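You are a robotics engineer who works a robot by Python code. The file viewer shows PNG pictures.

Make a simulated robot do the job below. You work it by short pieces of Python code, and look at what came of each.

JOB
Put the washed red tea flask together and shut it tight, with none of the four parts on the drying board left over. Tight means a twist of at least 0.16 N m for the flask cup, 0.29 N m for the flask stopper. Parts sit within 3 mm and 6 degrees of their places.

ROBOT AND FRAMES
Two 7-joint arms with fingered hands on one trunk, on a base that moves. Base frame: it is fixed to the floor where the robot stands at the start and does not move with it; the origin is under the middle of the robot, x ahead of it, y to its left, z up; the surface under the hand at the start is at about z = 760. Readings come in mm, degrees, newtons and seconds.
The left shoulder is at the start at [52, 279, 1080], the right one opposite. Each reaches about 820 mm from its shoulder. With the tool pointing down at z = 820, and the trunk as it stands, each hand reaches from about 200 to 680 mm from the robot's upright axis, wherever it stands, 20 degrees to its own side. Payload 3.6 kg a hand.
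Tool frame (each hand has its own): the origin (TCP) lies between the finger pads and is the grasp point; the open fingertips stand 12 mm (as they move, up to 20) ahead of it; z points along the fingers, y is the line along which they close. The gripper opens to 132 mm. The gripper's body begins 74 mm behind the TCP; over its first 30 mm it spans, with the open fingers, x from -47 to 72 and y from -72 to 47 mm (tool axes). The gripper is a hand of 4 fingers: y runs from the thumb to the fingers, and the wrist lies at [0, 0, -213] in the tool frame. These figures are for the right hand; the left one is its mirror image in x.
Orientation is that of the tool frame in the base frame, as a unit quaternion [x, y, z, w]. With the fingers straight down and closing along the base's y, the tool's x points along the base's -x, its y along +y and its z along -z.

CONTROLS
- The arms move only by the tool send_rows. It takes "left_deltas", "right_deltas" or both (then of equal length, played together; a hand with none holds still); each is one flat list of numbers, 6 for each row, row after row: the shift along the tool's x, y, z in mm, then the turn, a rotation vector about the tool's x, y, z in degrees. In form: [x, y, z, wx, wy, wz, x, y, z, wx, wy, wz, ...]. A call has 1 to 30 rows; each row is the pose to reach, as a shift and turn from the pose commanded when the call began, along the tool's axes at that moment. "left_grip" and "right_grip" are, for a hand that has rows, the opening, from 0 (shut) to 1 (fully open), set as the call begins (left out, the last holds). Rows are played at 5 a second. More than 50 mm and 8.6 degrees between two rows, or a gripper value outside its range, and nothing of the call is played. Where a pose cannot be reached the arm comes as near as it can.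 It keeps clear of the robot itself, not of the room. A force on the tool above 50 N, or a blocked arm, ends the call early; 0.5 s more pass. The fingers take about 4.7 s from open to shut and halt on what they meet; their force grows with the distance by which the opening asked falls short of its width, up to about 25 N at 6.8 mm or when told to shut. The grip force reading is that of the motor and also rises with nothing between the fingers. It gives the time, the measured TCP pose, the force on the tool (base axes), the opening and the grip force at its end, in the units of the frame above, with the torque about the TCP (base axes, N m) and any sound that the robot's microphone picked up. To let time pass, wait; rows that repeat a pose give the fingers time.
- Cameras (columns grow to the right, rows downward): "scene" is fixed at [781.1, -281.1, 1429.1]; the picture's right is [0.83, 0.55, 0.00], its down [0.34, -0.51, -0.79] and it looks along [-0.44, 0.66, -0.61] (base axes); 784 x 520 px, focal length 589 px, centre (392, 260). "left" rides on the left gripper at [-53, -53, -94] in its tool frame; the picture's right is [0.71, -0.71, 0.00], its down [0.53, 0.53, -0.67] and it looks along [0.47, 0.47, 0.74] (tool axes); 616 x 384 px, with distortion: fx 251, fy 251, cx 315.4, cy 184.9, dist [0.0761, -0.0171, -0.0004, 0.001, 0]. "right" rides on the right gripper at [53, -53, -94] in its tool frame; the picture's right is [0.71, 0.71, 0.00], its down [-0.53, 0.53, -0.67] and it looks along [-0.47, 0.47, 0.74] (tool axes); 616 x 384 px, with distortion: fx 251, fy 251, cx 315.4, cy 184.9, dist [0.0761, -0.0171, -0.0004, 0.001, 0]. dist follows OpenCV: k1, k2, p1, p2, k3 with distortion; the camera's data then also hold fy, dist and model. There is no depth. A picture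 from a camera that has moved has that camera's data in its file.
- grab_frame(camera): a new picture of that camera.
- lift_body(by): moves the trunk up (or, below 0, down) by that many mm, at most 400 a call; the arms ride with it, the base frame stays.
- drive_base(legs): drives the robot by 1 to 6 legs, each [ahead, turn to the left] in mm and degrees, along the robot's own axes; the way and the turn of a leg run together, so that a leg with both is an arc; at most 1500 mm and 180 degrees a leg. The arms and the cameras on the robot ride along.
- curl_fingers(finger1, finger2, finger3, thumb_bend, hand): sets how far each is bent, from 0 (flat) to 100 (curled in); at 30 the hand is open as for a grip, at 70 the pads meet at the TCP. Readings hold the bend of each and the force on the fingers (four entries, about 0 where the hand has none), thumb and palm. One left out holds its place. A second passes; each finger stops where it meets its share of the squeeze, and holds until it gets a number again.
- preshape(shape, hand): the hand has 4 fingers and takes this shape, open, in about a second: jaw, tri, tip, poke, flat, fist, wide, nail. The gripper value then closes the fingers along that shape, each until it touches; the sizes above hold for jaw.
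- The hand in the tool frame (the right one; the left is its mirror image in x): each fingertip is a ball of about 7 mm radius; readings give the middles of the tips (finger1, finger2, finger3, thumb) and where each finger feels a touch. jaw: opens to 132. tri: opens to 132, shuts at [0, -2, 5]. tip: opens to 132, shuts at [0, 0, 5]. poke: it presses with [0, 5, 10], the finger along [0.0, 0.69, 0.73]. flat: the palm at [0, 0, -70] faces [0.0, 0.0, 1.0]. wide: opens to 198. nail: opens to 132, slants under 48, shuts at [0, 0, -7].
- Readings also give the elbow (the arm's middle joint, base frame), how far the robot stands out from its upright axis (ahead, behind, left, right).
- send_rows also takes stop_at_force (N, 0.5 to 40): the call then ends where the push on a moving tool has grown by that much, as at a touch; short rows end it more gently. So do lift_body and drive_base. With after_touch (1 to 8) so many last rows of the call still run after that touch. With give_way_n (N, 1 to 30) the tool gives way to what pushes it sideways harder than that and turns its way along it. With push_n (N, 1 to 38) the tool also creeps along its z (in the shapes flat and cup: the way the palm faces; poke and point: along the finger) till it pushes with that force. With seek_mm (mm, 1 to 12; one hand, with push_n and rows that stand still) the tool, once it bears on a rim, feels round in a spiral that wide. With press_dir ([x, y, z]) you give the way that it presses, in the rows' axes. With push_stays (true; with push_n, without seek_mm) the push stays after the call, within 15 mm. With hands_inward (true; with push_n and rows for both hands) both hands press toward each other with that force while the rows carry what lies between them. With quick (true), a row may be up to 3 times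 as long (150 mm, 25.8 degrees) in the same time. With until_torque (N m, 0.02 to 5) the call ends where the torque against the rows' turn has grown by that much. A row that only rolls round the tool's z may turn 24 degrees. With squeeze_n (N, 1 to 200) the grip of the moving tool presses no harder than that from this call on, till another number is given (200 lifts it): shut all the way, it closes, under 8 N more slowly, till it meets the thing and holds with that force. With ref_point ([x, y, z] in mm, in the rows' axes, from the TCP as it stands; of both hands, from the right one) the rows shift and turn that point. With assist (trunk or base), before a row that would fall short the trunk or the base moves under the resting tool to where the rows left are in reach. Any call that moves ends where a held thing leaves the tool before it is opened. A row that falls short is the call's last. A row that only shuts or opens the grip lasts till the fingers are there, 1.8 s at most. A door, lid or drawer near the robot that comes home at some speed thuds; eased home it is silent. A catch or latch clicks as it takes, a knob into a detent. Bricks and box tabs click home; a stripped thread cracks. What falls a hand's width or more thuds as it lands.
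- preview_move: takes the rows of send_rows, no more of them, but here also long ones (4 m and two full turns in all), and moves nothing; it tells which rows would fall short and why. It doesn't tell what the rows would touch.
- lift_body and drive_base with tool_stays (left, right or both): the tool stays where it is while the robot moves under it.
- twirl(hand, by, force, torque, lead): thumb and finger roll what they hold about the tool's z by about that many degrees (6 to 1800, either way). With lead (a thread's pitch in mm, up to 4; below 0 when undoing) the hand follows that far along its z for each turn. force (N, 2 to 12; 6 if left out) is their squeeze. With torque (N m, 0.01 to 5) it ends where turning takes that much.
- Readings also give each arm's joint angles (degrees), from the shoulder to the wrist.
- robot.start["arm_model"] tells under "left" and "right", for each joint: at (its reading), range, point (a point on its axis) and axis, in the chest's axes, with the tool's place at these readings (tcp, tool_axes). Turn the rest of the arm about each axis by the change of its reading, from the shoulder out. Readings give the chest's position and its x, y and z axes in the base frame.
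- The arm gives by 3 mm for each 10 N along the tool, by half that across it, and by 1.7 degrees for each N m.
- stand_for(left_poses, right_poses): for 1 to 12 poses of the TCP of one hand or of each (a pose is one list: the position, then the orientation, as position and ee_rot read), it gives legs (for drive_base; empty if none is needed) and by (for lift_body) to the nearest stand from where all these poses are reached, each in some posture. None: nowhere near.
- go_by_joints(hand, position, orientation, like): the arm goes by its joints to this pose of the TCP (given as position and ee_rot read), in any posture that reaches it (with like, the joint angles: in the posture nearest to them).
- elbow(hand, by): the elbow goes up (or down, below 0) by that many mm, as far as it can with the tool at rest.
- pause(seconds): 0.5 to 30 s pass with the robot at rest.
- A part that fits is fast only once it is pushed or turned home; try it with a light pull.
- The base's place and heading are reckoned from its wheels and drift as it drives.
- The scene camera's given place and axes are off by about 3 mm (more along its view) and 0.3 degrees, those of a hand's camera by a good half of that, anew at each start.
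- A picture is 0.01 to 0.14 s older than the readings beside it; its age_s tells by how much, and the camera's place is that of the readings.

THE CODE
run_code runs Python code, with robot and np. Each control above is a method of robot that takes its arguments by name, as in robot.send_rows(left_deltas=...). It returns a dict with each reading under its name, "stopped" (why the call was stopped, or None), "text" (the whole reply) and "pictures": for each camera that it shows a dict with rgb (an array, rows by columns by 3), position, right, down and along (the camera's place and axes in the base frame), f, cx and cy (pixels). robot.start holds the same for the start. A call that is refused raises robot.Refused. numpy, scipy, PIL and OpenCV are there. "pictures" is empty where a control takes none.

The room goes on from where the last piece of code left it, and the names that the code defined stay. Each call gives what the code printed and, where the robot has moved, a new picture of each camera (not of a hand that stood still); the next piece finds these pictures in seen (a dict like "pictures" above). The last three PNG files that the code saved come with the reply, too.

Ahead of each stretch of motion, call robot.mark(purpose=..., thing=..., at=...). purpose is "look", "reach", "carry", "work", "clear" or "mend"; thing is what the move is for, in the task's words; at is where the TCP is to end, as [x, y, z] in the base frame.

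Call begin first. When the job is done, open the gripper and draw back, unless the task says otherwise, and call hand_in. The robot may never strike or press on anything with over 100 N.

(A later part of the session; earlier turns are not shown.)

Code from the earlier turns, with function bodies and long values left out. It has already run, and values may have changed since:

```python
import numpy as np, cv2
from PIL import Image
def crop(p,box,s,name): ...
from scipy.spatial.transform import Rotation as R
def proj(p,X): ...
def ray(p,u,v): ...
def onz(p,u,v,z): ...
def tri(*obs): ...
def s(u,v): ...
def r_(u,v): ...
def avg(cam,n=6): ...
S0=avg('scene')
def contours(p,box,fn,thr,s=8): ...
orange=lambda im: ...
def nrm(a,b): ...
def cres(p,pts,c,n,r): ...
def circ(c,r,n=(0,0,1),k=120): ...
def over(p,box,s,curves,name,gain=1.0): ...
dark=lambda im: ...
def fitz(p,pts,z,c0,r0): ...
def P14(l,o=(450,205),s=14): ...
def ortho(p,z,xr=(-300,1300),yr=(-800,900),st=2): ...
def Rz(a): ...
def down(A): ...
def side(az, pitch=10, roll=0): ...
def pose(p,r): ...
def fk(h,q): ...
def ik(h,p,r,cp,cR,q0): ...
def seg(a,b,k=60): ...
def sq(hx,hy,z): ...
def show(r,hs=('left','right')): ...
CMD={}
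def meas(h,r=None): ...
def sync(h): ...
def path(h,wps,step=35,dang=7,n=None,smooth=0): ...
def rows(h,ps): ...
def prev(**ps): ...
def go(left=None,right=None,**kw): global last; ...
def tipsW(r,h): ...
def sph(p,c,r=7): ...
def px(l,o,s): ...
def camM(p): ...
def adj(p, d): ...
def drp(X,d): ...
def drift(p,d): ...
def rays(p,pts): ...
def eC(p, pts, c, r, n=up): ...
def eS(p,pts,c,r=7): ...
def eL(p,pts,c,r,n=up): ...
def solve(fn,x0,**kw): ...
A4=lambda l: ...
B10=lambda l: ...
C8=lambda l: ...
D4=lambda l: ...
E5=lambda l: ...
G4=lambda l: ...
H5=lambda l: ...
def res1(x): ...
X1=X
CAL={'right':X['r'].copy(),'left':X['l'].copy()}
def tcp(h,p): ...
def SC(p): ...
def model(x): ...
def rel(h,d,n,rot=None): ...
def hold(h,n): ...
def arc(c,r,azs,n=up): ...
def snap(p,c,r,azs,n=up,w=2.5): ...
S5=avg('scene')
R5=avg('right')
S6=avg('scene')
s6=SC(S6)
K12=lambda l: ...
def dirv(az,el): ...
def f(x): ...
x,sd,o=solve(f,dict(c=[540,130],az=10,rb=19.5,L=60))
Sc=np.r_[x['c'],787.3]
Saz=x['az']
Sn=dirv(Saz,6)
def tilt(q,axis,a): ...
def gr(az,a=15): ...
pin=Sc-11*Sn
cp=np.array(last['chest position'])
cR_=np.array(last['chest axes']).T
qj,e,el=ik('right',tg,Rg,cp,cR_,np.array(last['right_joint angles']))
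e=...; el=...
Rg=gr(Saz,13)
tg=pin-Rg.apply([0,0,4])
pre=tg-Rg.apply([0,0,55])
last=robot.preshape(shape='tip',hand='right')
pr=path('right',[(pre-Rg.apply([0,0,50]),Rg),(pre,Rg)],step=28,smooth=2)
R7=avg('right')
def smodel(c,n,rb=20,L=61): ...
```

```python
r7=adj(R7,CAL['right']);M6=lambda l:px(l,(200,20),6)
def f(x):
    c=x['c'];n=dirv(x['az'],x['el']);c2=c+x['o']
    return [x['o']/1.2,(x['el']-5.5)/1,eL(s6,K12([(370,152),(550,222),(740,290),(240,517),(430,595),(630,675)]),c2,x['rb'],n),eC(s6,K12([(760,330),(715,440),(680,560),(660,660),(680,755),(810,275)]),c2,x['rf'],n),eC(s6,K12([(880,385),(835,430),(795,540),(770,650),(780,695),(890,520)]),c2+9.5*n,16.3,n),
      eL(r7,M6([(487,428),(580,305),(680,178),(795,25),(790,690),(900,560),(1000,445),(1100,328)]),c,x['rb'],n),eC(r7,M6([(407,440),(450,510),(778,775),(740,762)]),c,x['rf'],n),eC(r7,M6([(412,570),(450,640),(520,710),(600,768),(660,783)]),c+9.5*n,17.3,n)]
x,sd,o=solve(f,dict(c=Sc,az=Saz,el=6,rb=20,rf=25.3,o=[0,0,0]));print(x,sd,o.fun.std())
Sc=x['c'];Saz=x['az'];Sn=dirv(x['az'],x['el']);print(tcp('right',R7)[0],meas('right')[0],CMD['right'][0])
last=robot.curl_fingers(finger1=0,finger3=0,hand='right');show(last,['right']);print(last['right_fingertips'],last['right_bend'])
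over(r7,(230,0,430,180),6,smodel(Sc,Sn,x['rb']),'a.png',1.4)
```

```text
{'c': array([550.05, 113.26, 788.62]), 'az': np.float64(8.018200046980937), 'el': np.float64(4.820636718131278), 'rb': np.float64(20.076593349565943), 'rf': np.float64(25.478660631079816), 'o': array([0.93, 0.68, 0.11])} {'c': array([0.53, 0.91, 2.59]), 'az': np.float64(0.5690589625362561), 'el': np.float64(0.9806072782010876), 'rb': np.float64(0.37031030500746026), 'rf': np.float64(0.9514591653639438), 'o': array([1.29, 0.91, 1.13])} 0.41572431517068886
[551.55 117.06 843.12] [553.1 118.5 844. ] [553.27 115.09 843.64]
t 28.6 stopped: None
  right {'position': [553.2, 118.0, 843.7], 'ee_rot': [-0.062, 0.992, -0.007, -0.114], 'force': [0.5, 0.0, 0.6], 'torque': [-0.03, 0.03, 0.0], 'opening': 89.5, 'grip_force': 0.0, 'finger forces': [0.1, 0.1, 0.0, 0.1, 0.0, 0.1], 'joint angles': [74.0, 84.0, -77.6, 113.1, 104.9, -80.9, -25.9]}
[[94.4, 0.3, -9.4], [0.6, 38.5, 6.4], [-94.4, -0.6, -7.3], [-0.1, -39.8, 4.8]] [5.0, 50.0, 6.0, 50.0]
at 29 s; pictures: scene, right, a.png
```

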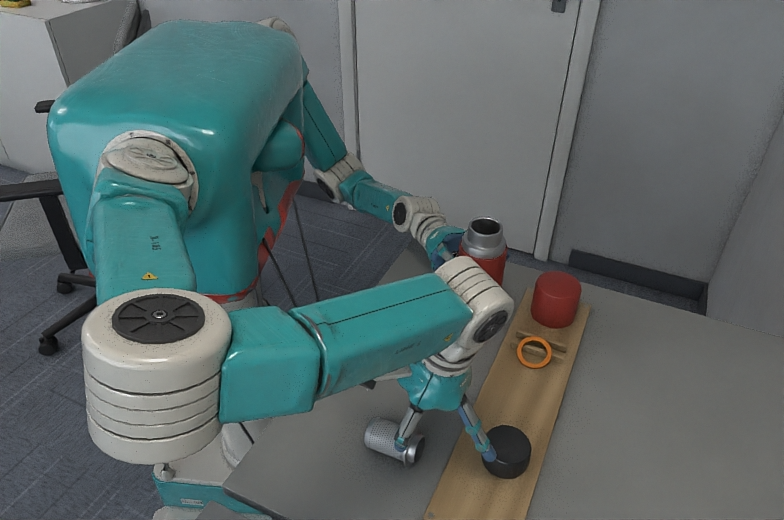

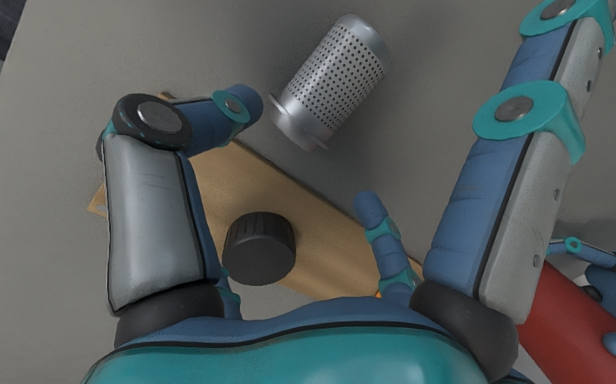

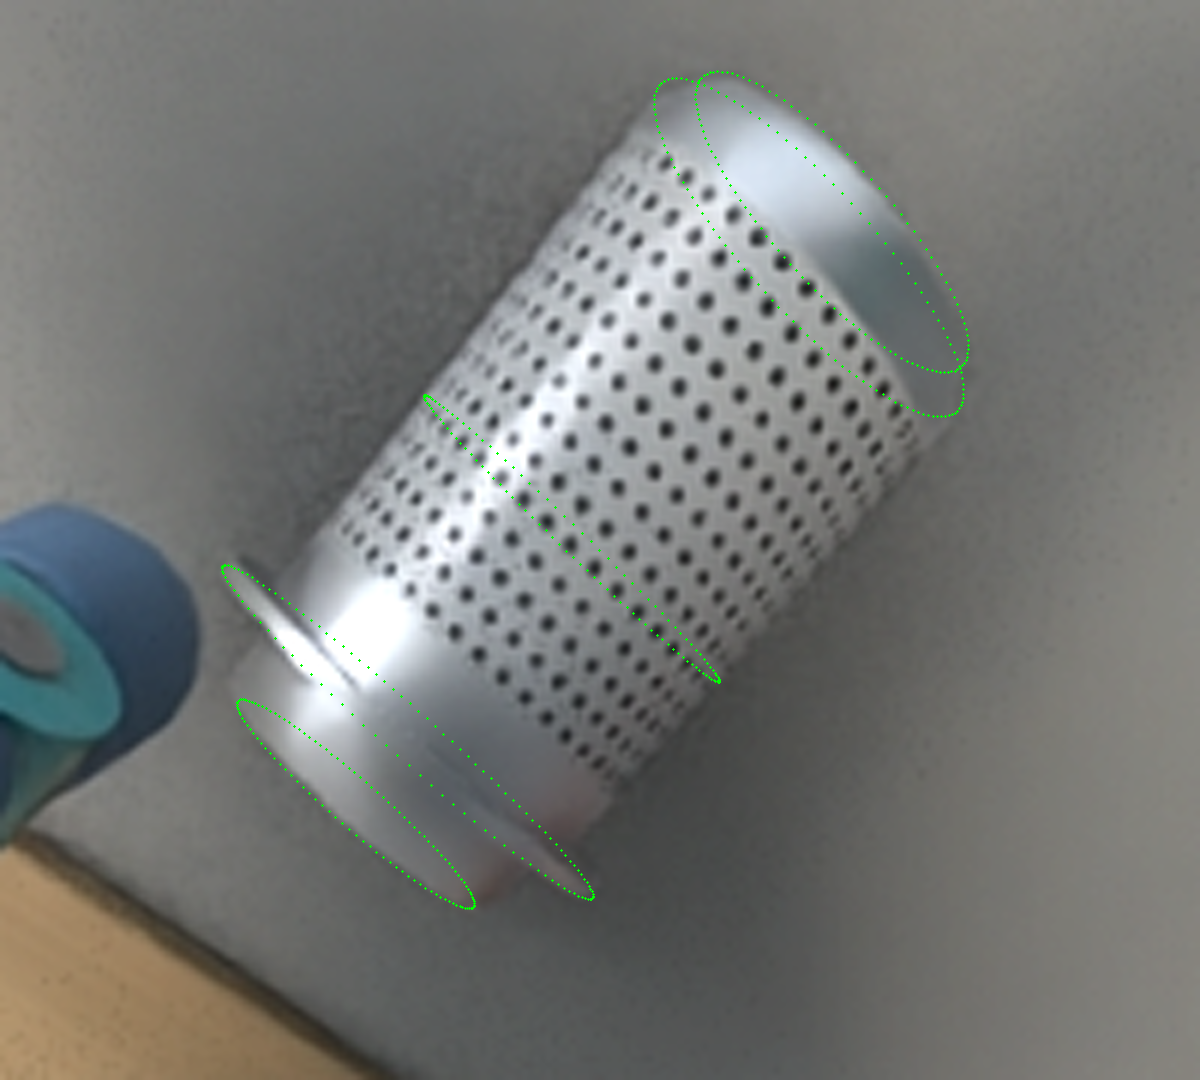

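```python
last=robot.curl_fingers(finger3=53,hand='right');print(last['right_fingertips'],last['right_bend'])
CMD['right']=(tcp('right',R7)[0],CMD['right'][1])
Sc=Sc+(Sc-r7['position'])/np.linalg.norm(Sc-r7['position'])*0.4
Rg=gr(Saz-.4,20);pin=Sc-11.5*Sn;tg=pin-Rg.apply([0,0,5.5]);print(tg)
robot.mark(purpose='mend',thing='tea strainer',at=[float(v) for v in tg])
if last['right_fingertips'][2][0]<-40:
    last=robot.pause(seconds=2);print(last['right_fingertips'])
R8=avg('right')
Image.fromarray(R8['rgb']).save('a.png')
```

```text
[[96.4, 0.1, -8.6], [0.6, 38.5, 6.4], [-73.6, 0.3, 5.5], [-0.1, -39.8, 4.8]] [5.0, 50.0, 28.0, 50.0]
[540.62 112.03 792.44]
[[96.4, 0.1, -8.6], [0.6, 38.5, 6.4], [-70.5, 0.9, 6.7], [-0.1, -39.8, 4.8]]
at 32 s; pictures: scene, a.png
```

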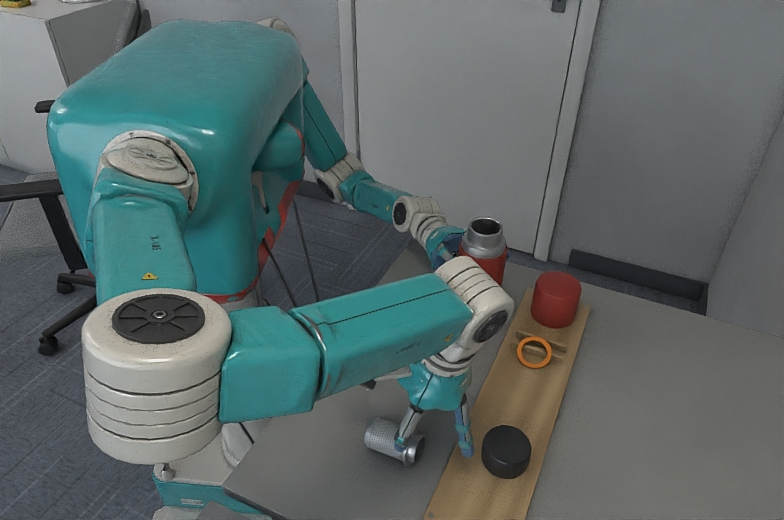

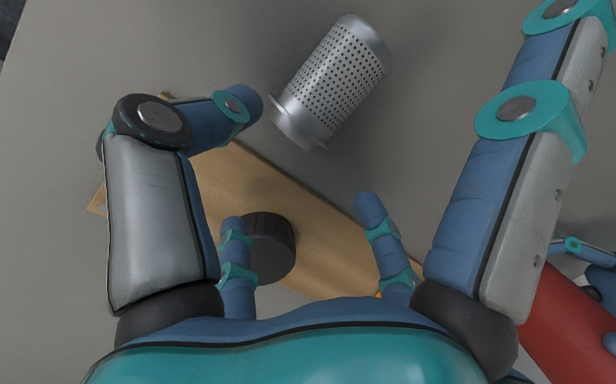

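```python
last=robot.curl_fingers(finger3=53,hand='right');print(last['right_fingertips'],last['right_bend'],last['stopped'])
assert -39<last['right_fingertips'][2][0]<-30
pr=path('right',[(tg-Rg.apply([0,0,32]),Rg)],n=3)
pr+=[(tg-Rg.apply([0,0,d]),Rg) for d in (24,17,11,6,2.5,0)]
go(right=pr,stop_at_force=4);print(last['right_fingertips'])
S8=avg('scene');R8=avg('right');r8=adj(R8,CAL['right']);print(tcp('right',R8)[0])
over(r8,(220,20,470,240),5,smodel(Sc,Sn),'a.png',1.4)
over(SC(S8),(350,385,460,490),9,smodel(Sc+x['o'],Sn),'b.png',1.4)
```

```text
[[96.4, 0.1, -8.6], [0.6, 38.5, 6.4], [-70.5, 0.9, 6.7], [-0.1, -39.8, 4.8]] [5.0, 50.0, 30.0, 50.0] None
Traceback (most recent call last):
  File "code26", line 3, in <module>
    assert -39<last['right_fingertips'][2][0]<-30
           ^^^^^^^^^^^^^^^^^^^^^^^^^^^^^^^^^^^^^^
AssertionError
at 33 s; pictures: scene
```

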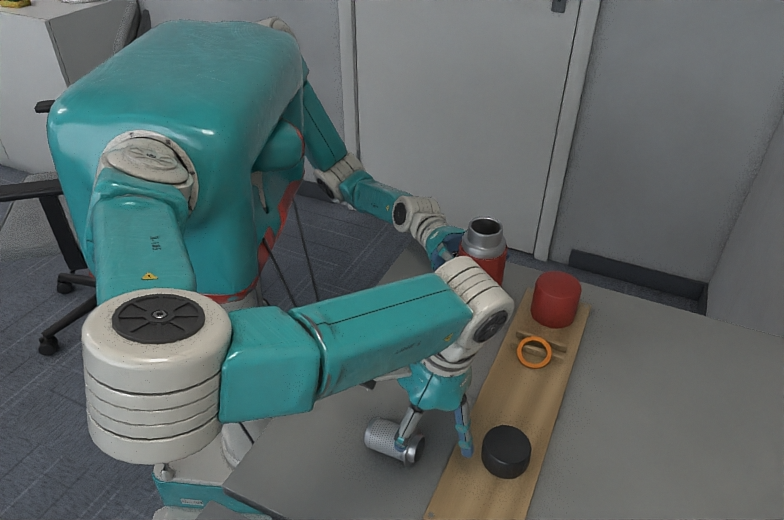

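```python
print(last['text'])
```

```text
clock: 33.2
left_position: [491.4, 394.6, 842.1]
left_ee_rot: [0.559, -0.43, 0.703, -0.097]
left_force: [0.8, 0.3, 0.6]
left_mean force: [0.19, 0.03, 0.68]
left_torque: [-0.05, -0.15, 0.02]
left_opening: 96.6
left_grip_force: 22.0
left_shape: jaw
left_bend: [41.0, 41.0, 41.0, 42.0]
left_finger forces: [23.2, 22.2, 21.2, 0.0, 20.3, 0.1]
left_fingertips: [[-55.2, -0.4, 6.0], [0.0, 55.1, 5.9], [54.5, 0.4, 5.7], [0.6, -56.0, 6.2]]
left_touch: [[-53.1, 1.8, 4.2], [-1.9, 53.0, 5.3], [51.0, -1.9, 5.2], [3.2, -54.0, 3.6]]
left_joint angles: [23.1, 11.9, -42.5, 102.0, -138.5, 16.8, 26.4]
left_elbow: [41.3, 607.3, 787.8]
right_position: [553.2, 118.0, 843.7]
right_ee_rot: [-0.062, 0.992, -0.007, -0.114]
right_force: [0.0, 0.2, -0.1]
right_mean force: [-0.13, -0.15, -0.06]
right_torque: [-0.02, -0.02, 0.01]
right_opening: 90.2
right_grip_force: 0.2
right_shape: fingers
right_bend: [5.0, 50.0, 30.0, 50.0]
right_finger forces: [0.1, 0.1, 0.0, 0.0, 0.0, 0.0]
right_fingertips: [[96.4, 0.1, -8.6], [0.6, 38.5, 6.4], [-70.5, 0.9, 6.7], [-0.1, -39.8, 4.8]]
right_joint angles: [74.0, 84.0, -77.6, 113.1, 104.9, -80.9, -25.9]
right_elbow: [491.3, -136.9, 1122.1]
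trunk travel left (down, up): [-348.0, 328.0]
robot x, y, heading: [51.0, 249.9, 28.8]
stands out: [504.0, 261.0, 382.0, 626.0]
chest position: [62.8, 256.6, 1072.0]
chest axes: [[0.8749, 0.48, -0.0641], [-0.481, 0.8767, 0.0], [0.0562, 0.0308, 0.9979]]
at 33 s; pictures: none, as the robot has not moved
```

```python
last=robot.curl_fingers(finger3=78,hand='right');print(last['right_fingertips'],last['right_bend'],last['stopped'])
```

```text
[[96.9, -0.1, -9.8], [0.6, 38.5, 6.4], [-52.1, 0.1, 12.6], [-0.1, -39.8, 4.8]] [3.0, 50.0, 41.0, 50.0] None
at 35 s; pictures: scene
```

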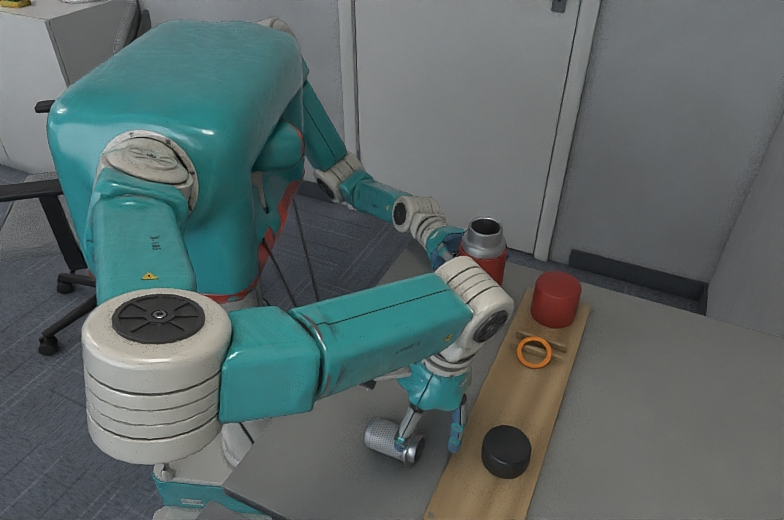

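```python
last=robot.preshape(shape='jaw',hand='right');print(last['right_fingertips'],last['right_bend'])
last=robot.curl_fingers(finger1=0,finger2=50,finger3=53,thumb_bend=50,hand='right');print(last['right_fingertips'],last['right_bend'],last['stopped'])
pr=path('right',[(tg-Rg.apply([0,0,34]),Rg)],n=3)
go(right=pr);print(last['right_fingertips'],last['right_bend'])
print(tg+Rg.apply(last['right_fingertips']))
```

```text
[[74.0, 0.8, 4.4], [0.1, 72.3, 5.6], [-71.5, -0.1, 6.1], [0.3, -69.8, 6.1]] [28.0, 30.0, 30.0, 32.0]
[[89.4, -0.7, -4.5], [-0.5, 59.6, 9.1], [-55.4, 0.2, 9.9], [0.2, -60.3, 8.9]] [11.0, 38.0, 39.0, 32.0] None
t 38.0 stopped: None
  right {'position': [551.6, 113.1, 824.5], 'ee_rot': [-0.066, 0.983, -0.012, -0.173], 'force': [-0.5, -1.0, 0.4], 'torque': [-0.02, 0.03, 0.01], 'opening': 97.5, 'grip_force': 0.0, 'finger forces': [0.0, 0.0, 0.0, 0.0, 0.1, 0.0], 'joint angles': [71.8, 80.5, -78.5, 106.1, 109.2, -83.6, -31.4]}
  err right [-0.55 -0.47  0.11] [-0.04 -0.04  0.07]
[[98.4, 0.4, -11.2], [0.6, 49.1, 8.0], [-49.9, 0.1, 9.8], [-0.8, -51.7, 9.2]] [3.0, 44.0, 43.0, 36.0]
[[452.71 100.68 836.62]
 [530.84 160.26 785.13]
 [583.76 117.9  766.17]
 [545.1   60.47 783.52]]
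at 38 s; pictures: scene, right
```

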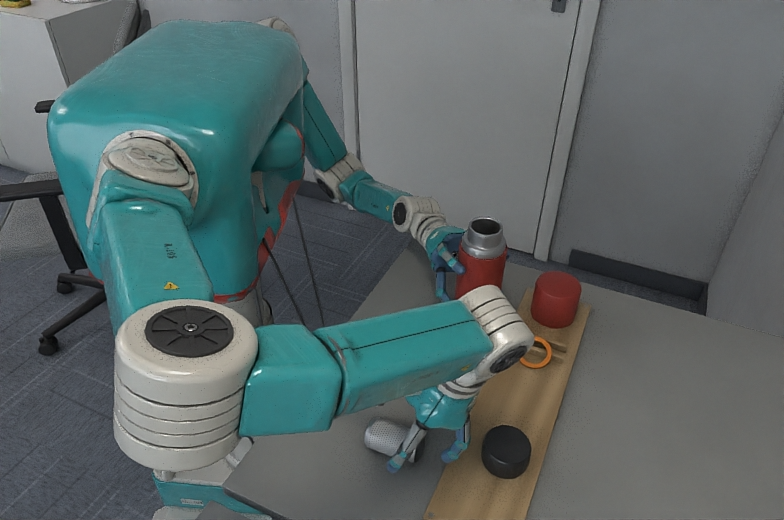

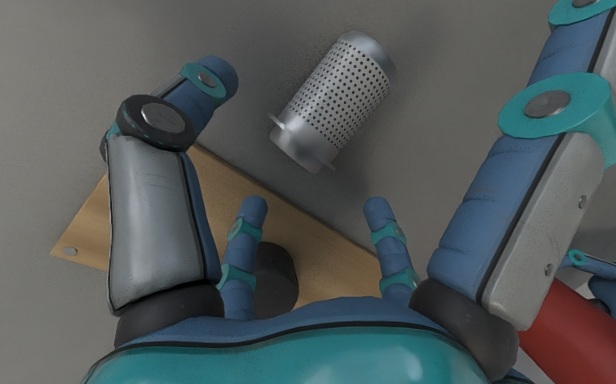

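```python
last=robot.curl_fingers(finger2=58,finger3=61,thumb_bend=59,hand='right');print(last['right_fingertips'],last['right_bend'],last['stopped'],last['right_finger forces'])
print('board edge',[onz(r7,*uv,769) for uv in [(235,140),(300,180),(350,213)]])
```

```text
[[96.9, -0.1, -10.9], [0.7, 29.5, 6.1], [-27.9, 0.2, 8.3], [0.0, -26.3, 5.3]] [4.0, 56.0, 57.0, 59.0] None [0.1, 0.0, 0.0, 0.1, 0.0, 0.0]
board edge [array([595.46,  99.09, 769.  ]), array([583.87, 156.86, 769.  ]), array([573.75, 217.11, 769.  ])]
at 39 s; pictures: scene, right
```

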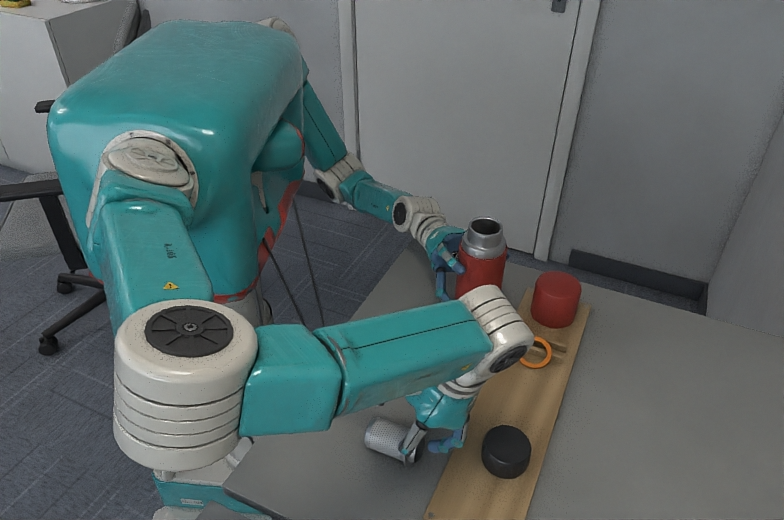

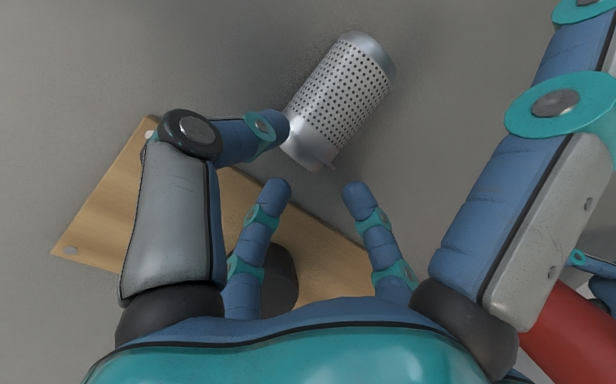

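```python
R8=avg('right');r8=adj(R8,CAL['right']);a,q=tcp('right',R8);print(a,meas('right')[0],CMD['right'][0])
over(r8,(190,20,440,240),5,smodel(Sc,Sn)+[sph(r8,a+q.apply(t),6.8) for t in last['right_fingertips']],'a.png',1.4)
```

```text
[552.03 111.67 825.16] [551.7 113.1 824.8] [552.15 113.57 824.39]
at 39 s; pictures: a.png
```

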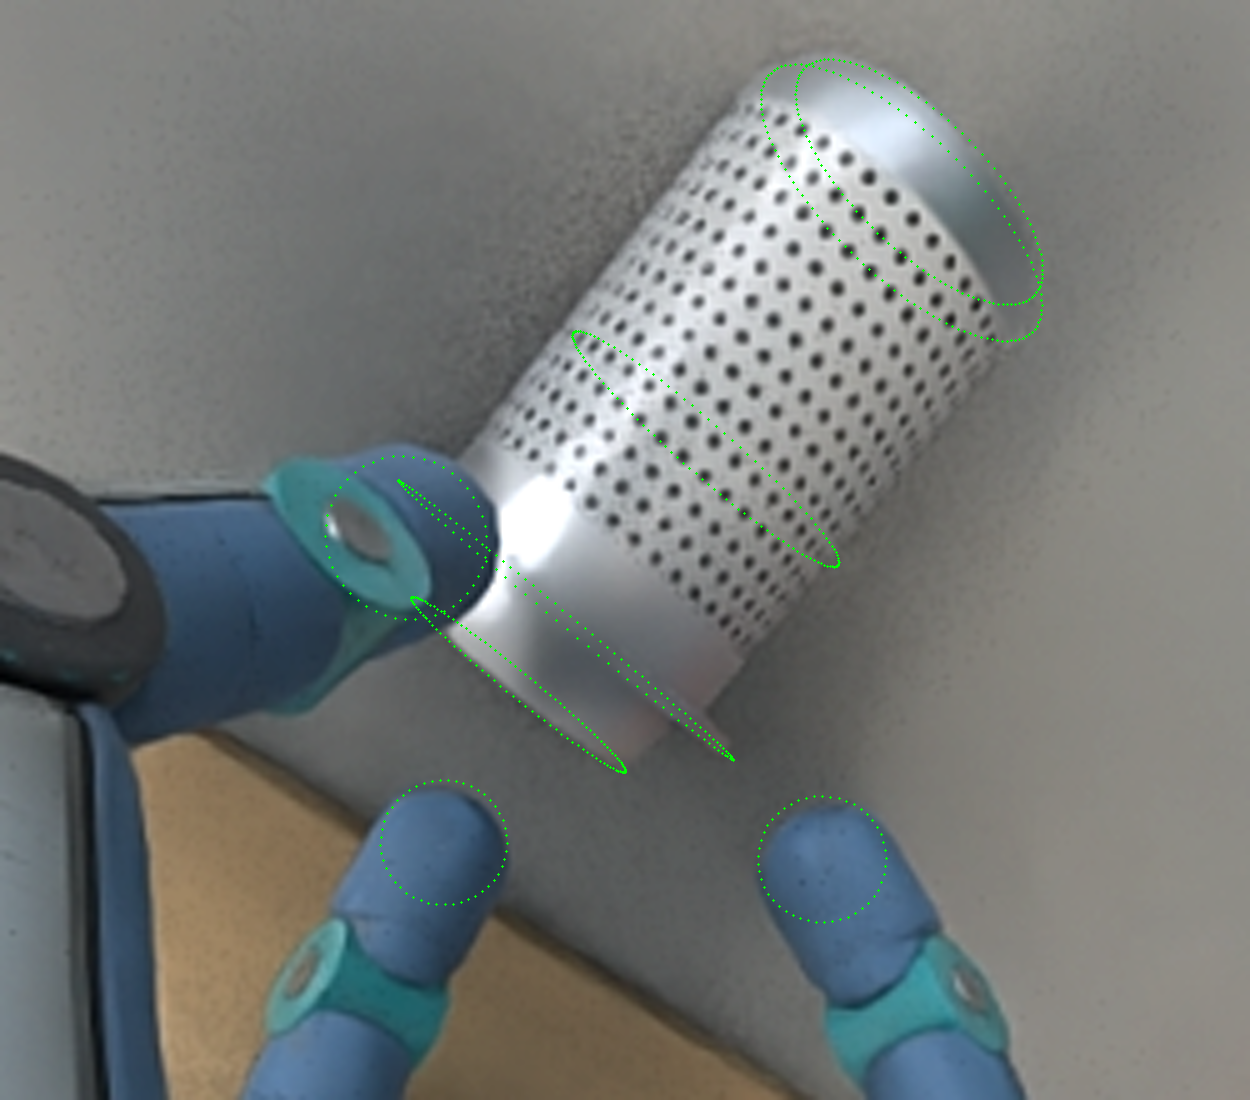

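```python
last=robot.curl_fingers(finger2=52,finger3=57,thumb_bend=51,hand='right');T=np.array(last['right_fingertips']);print(T,last['right_bend'],last['stopped'])
Rg=gr(Saz-.4,19);tg=pin+[0,0,-.3]-Rg.apply([0,0,5.8])
print(tg+Rg.apply(T))
assert T[1,1]>33 and T[3,1]<-33 and -39<T[2,0]<-31
CMD['right']=((tcp('right',R8)[0]*2+meas('right')[0])/3,CMD['right'][1])
robot.mark(purpose='mend',thing='tea strainer',at=[float(v) for v in tg])
pr=[(tg-Rg.apply([0,0,d]),Rg) for d in (29,24,19,14,9.5,5.5,2.5,0)]
go(right=pr,stop_at_force=4);print(last['right_fingertips'])
S9=avg('scene');R9=avg('right');r9=adj(R9,CAL['right']);a,q=tcp('right',R9);print(a,tg)
over(r9,(200,20,470,240),5,smodel(Sc,Sn)+[sph(r9,a+q.apply(t),6.8) for t in last['right_fingertips']],'a.png',1.4)
over(SC(S9),(350,385,460,490),9,smodel(Sc+x['o'],Sn),'b.png',1.4)
```

```text
[[ 96.9  -0.1 -10.9]
 [ -0.7  35.9   5.3]
 [-28.9   0.3   5.2]
 [ -0.5 -38.2   5. ]] [4.0, 52.0, 56.0, 51.0] None
[[453.35 100.26 834.31]
 [534.81 147.47 787.22]
 [565.99 115.73 778.13]
 [544.55  74.02 787.57]]
Traceback (most recent call last):
  File "code32", line 5, in <module>
    assert T[1,1]>33 and T[3,1]<-33 and -39<T[2,0]<-31
           ^^^^^^^^^^^^^^^^^^^^^^^^^^^^^^^^^^^^^^^^^^^
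AssertionError
at 41 s; pictures: scene, right
```

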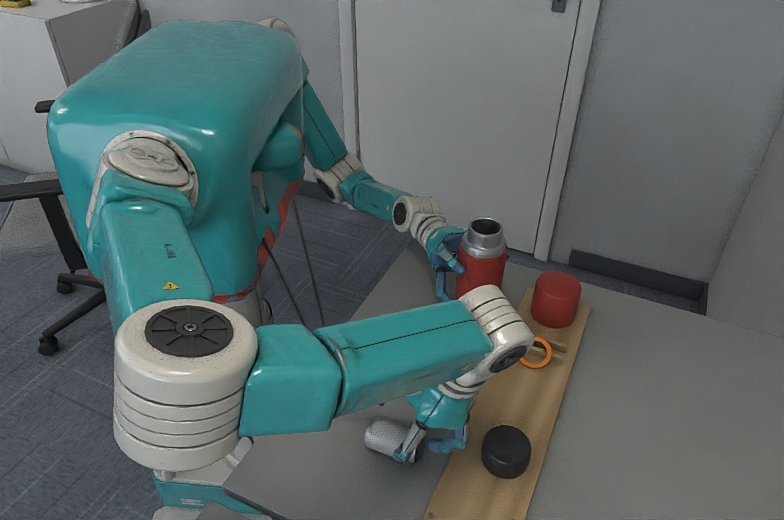

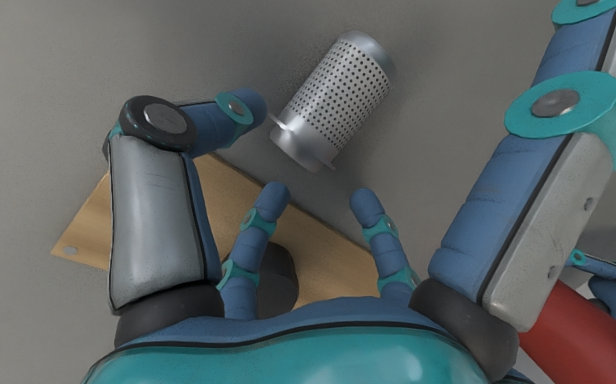

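```python
last=robot.curl_fingers(finger3=53,hand='right');T=np.array(last['right_fingertips']);print(T,last['right_bend'],last['stopped'])
assert T[1,1]>33 and T[3,1]<-33 and -39<T[2,0]<-31
CMD['right']=((tcp('right',R8)[0]*2+meas('right')[0])/3,CMD['right'][1])
robot.mark(purpose='mend',thing='tea strainer',at=[float(v) for v in tg])
pr=[(tg-Rg.apply([0,0,d]),Rg) for d in (29,24,19,14,9.5,5.5,2.5,0)]
go(right=pr,stop_at_force=4);print(last['right_fingertips'])
S9=avg('scene');R9=avg('right');r9=adj(R9,CAL['right']);a,q=tcp('right',R9);print(a,tg)
over(r9,(200,20,470,240),5,smodel(Sc,Sn)+[sph(r9,a+q.apply(t),6.8) for t in last['right_fingertips']],'a.png',1.4)
over(SC(S9),(350,385,460,490),9,smodel(Sc+x['o'],Sn),'b.png',1.4)
```

```text
[[ 96.9  -0.1 -10.9]
 [ -0.7  35.9   5.3]
 [-34.8  -0.2   4.4]
 [ -0.5 -38.2   5. ]] [4.0, 52.0, 53.0, 51.0] None
t 44.0 stopped: None
  right {'position': [541.2, 113.0, 792.0], 'ee_rot': [-0.066, 0.984, -0.014, -0.166], 'force': [0.5, 1.2, -0.7], 'torque': [-0.02, 0.0, 0.0], 'opening': 90.7, 'grip_force': 0.1, 'finger forces': [0.0, 0.1, 0.0, 0.1, 0.1, 0.0], 'joint angles': [68.4, 79.3, -79.7, 107.9, 105.1, -79.1, -29.8]}
  err right [ 0.57  0.97 -0.46] [-0.34  0.13  0.11]
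[[96.9, -0.1, -10.9], [-0.7, 35.9, 5.3], [-34.8, -0.2, 4.4], [-0.5, -38.2, 5.0]]
[540.37 112.1  791.44] [540.63 112.03 792.46]
at 44 s; pictures: scene, right, a.png, b.png
```

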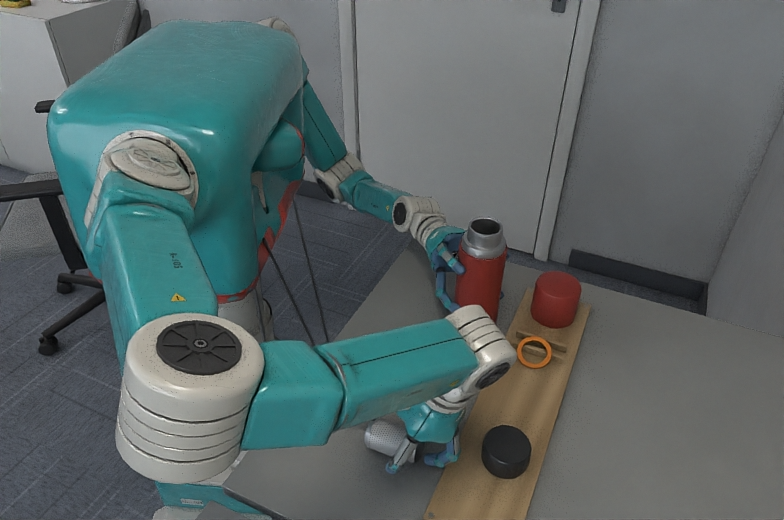

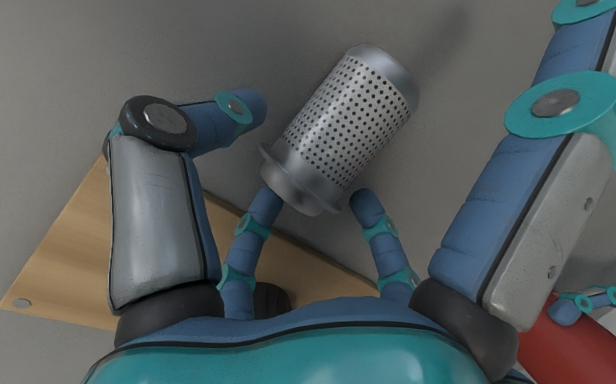

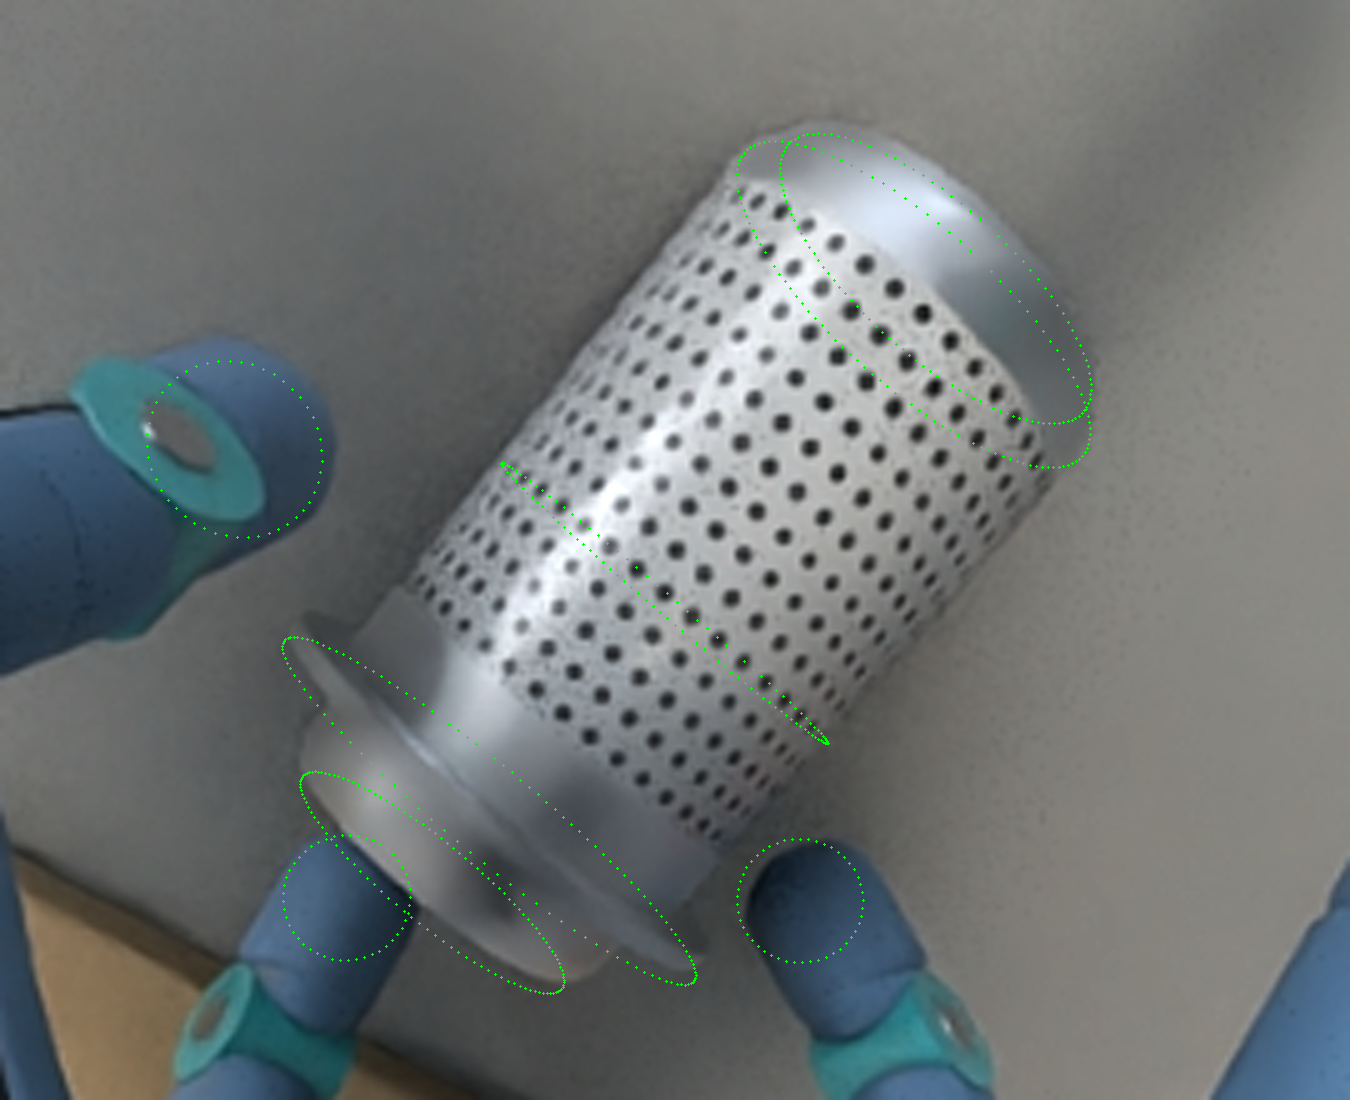

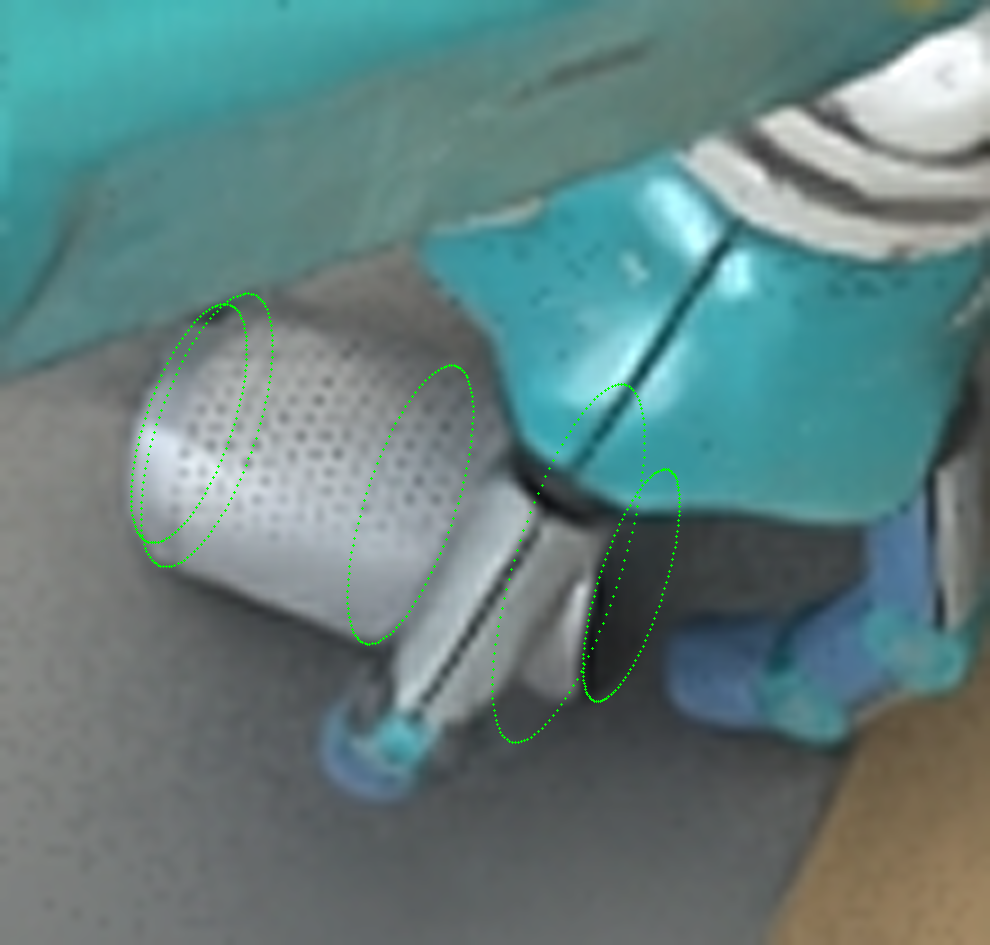

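```python
def toolcam(p,h='right'):
    c=adj(p,CAL[h]);a,q=tcp(h,p);c['position']=q.inv().apply(c['position']-a)
    for k in ('right','down','along'):c[k]=q.inv().apply(c[k])
    return c
t9=toolcam(R9);N5=lambda l:px(l,(200,20),5)
def f(x):
    c=x['c'];n=dirv(x['az'],x['el'])
    return [eL(t9,N5([(368,622),(470,498),(600,335),(722,185),(685,900),(800,765),(930,615),(1060,470)]),c,20,n),eC(t9,N5([(296,622),(312,680),(706,948),(690,966),(640,960)]),c,25.3,n),eC(t9,N5([(302,755),(335,825),(410,900),(490,958),(560,984)]),c+9.3*n,17.3,n)]
y,sd,o=solve(f,dict(c=[-10,0,1],az=180,el=-24));print(y,sd,o.fun.std())
n=dirv(y['az'],y['el']);s_=(np.array([0,0,5.2])-y['c'])@n;ax=y['c']+s_*n;print('pinch under flange',-s_,'axis point',ax)
assert -s_>8.3 and 1<ax[2]<8
last=robot.curl_fingers(finger2=72,thumb_bend=72,hand='right');show(last,['right']);print(last['right_fingertips'],last.get('right_touch'))
go(right=hold('right',2),squeeze_n=12);print(last['right_fingertips'],last.get('right_touch'))
```

```text
{'c': array([-10.18,   0.22,   1.85]), 'az': np.float64(179.59161908425784), 'el': np.float64(-22.940823895626405)} {'c': array([0.68, 0.51, 0.97]), 'az': np.float64(0.9623897149139552), 'el': np.float64(1.7029224300395407)} 0.6012396847412521
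pinch under flange 10.680107117890081 axis point [-0.34  0.15  6.01]
t 45.3 stopped: None
  right {'position': [541.3, 113.0, 792.2], 'ee_rot': [-0.066, 0.984, -0.014, -0.165], 'force': [0.0, -1.0, 0.6], 'torque': [-0.06, 0.01, 0.0], 'opening': 87.0, 'grip_force': 1.3, 'finger forces': [0.0, 1.2, 0.1, 0.0, 1.3, 0.1], 'joint angles': [68.4, 79.3, -79.7, 108.0, 105.1, -79.1, -29.8]}
[[96.9, -0.1, -10.9], [-0.4, 28.2, 9.5], [-34.8, -0.2, 4.4], [0.0, -21.4, 8.6]] [None, [0.1, 23.8, 7.5], None, [-0.5, -17.5, 8.4]]
t 46.2 stopped: None
  right {'position': [541.4, 113.0, 792.1], 'ee_rot': [-0.066, 0.984, -0.014, -0.165], 'force': [-1.0, 0.4, 1.3], 'torque': [0.04, 0.0, 0.02], 'opening': 84.7, 'grip_force': 6.4, 'finger forces': [0.0, 6.3, 0.1, 0.1, 6.6, 0.0], 'joint angles': [68.4, 79.3, -79.7, 108.0, 105.1, -79.1, -29.7]}
  err right [ 0.77  0.97 -0.36] [-0.34  0.02  0.11]
[[96.9, -0.1, -10.9], [0.0, 36.1, 11.3], [-34.8, -0.2, 4.4], [0.2, -12.5, 6.5]] [None, [-1.0, 31.8, 10.7], None, [-0.1, -9.1, 7.0]]
at 46 s; pictures: scene, right
```

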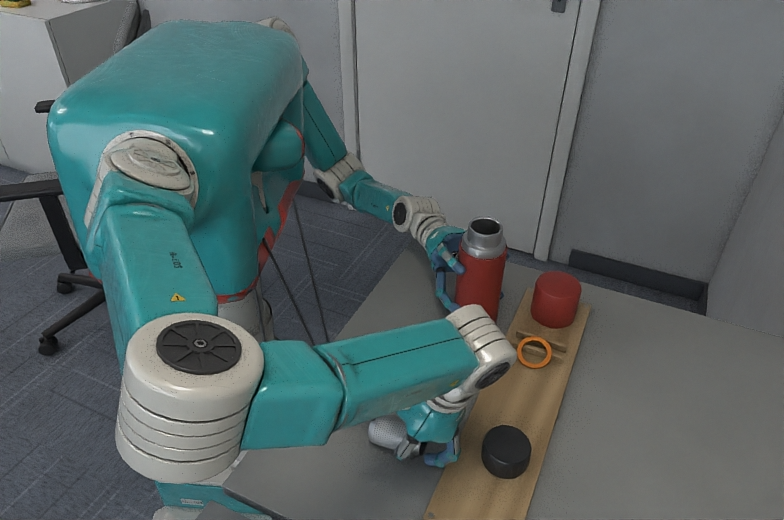

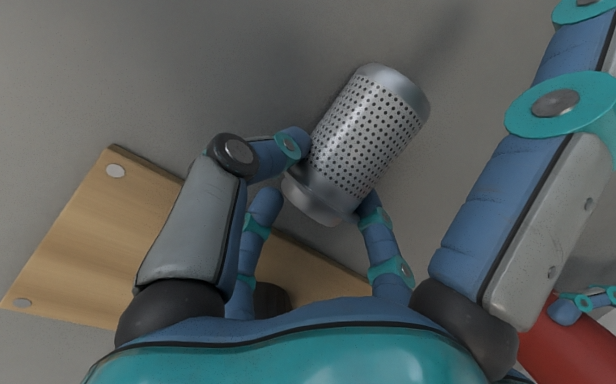

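```python
R10=avg('right')
robot.mark(purpose='mend',thing='tea strainer',at=[float(v) for v in CMD['right'][0]+[0,0,10]])
pr=rel('right',[0,0,10],3)
go(right=pr);print(last['right_fingertips'],last.get('right_touch'));R11=avg('right')
last=robot.pause(seconds=2.5);show(last,['right']);print(last['right_fingertips'],last.get('right_touch'),last['right_mean force']);R12=avg('right')
ims=[cv2.resize(p['rgb'][50:250,250:450],None,fx=3,fy=3,interpolation=cv2.INTER_CUBIC) for p in (R10,R11,R12)]
Image.fromarray(np.hstack(ims)).save('a.png')
def shift(a,b,box):
    g=[cv2.cvtColor(p['rgb'][box[1]:box[3],box[0]:box[2]],cv2.COLOR_RGB2GRAY).astype(np.float32) for p in (a,b)]
    w=np.eye(2,3,dtype=np.float32);cc,w=cv2.findTransformECC(g[0],g[1],w,cv2.MOTION_TRANSLATION,(3,100,1e-5),None,1);return w[:,2],cc
print(shift(R11,R12,(340,100,400,150)),shift(R11,R12,(320,145,370,190)))
over(R12,(250,50,450,250),6,[],'b.png',1.5)
```

```text
t 47.3 stopped: None
  right {'position': [540.3, 112.0, 800.7], 'ee_rot': [-0.066, 0.984, -0.014, -0.165], 'force': [0.1, -1.1, -1.3], 'torque': [0.02, 0.0, -0.01], 'opening': 84.7, 'grip_force': 6.3, 'finger forces': [0.0, 6.4, 0.0, 0.0, 6.4, 0.0], 'joint angles': [71.0, 80.5, -81.3, 108.8, 106.6, -79.3, -29.8]}
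  err right [-0.33 -0.03 -1.76] [-0.34  0.02  0.11]
[[96.9, -0.1, -10.9], [0.0, 36.1, 11.3], [-34.8, -0.2, 4.4], [0.2, -12.5, 6.5]] [None, [-0.5, 32.0, 10.0], None, [-0.6, -8.6, 7.1]]
t 49.8 stopped: None
  right {'position': [540.4, 112.1, 800.6], 'ee_rot': [-0.066, 0.984, -0.014, -0.165], 'force': [-0.3, 0.1, -0.8], 'torque': [0.0, -0.01, 0.04], 'opening': 84.7, 'grip_force': 6.5, 'finger forces': [0.0, 6.4, 0.0, 0.0, 6.4, 0.1], 'joint angles': [71.0, 80.5, -81.3, 108.8, 106.6, -79.3, -29.8]}
[[96.9, -0.1, -10.9], [0.0, 36.1, 11.3], [-34.8, -0.2, 4.4], [0.2, -12.5, 6.5]] [None, [-1.7, 32.0, 10.7], None, [0.6, -7.8, 7.2]] [0.08, 0.09, -0.23]
(array([ 0.  , -0.01], dtype=float32), 0.9996854617859336) (array([ 0.01, -0.01], dtype=float32), 0.9996919931592185)
at 50 s; pictures: scene, right, a.png, b.png
```

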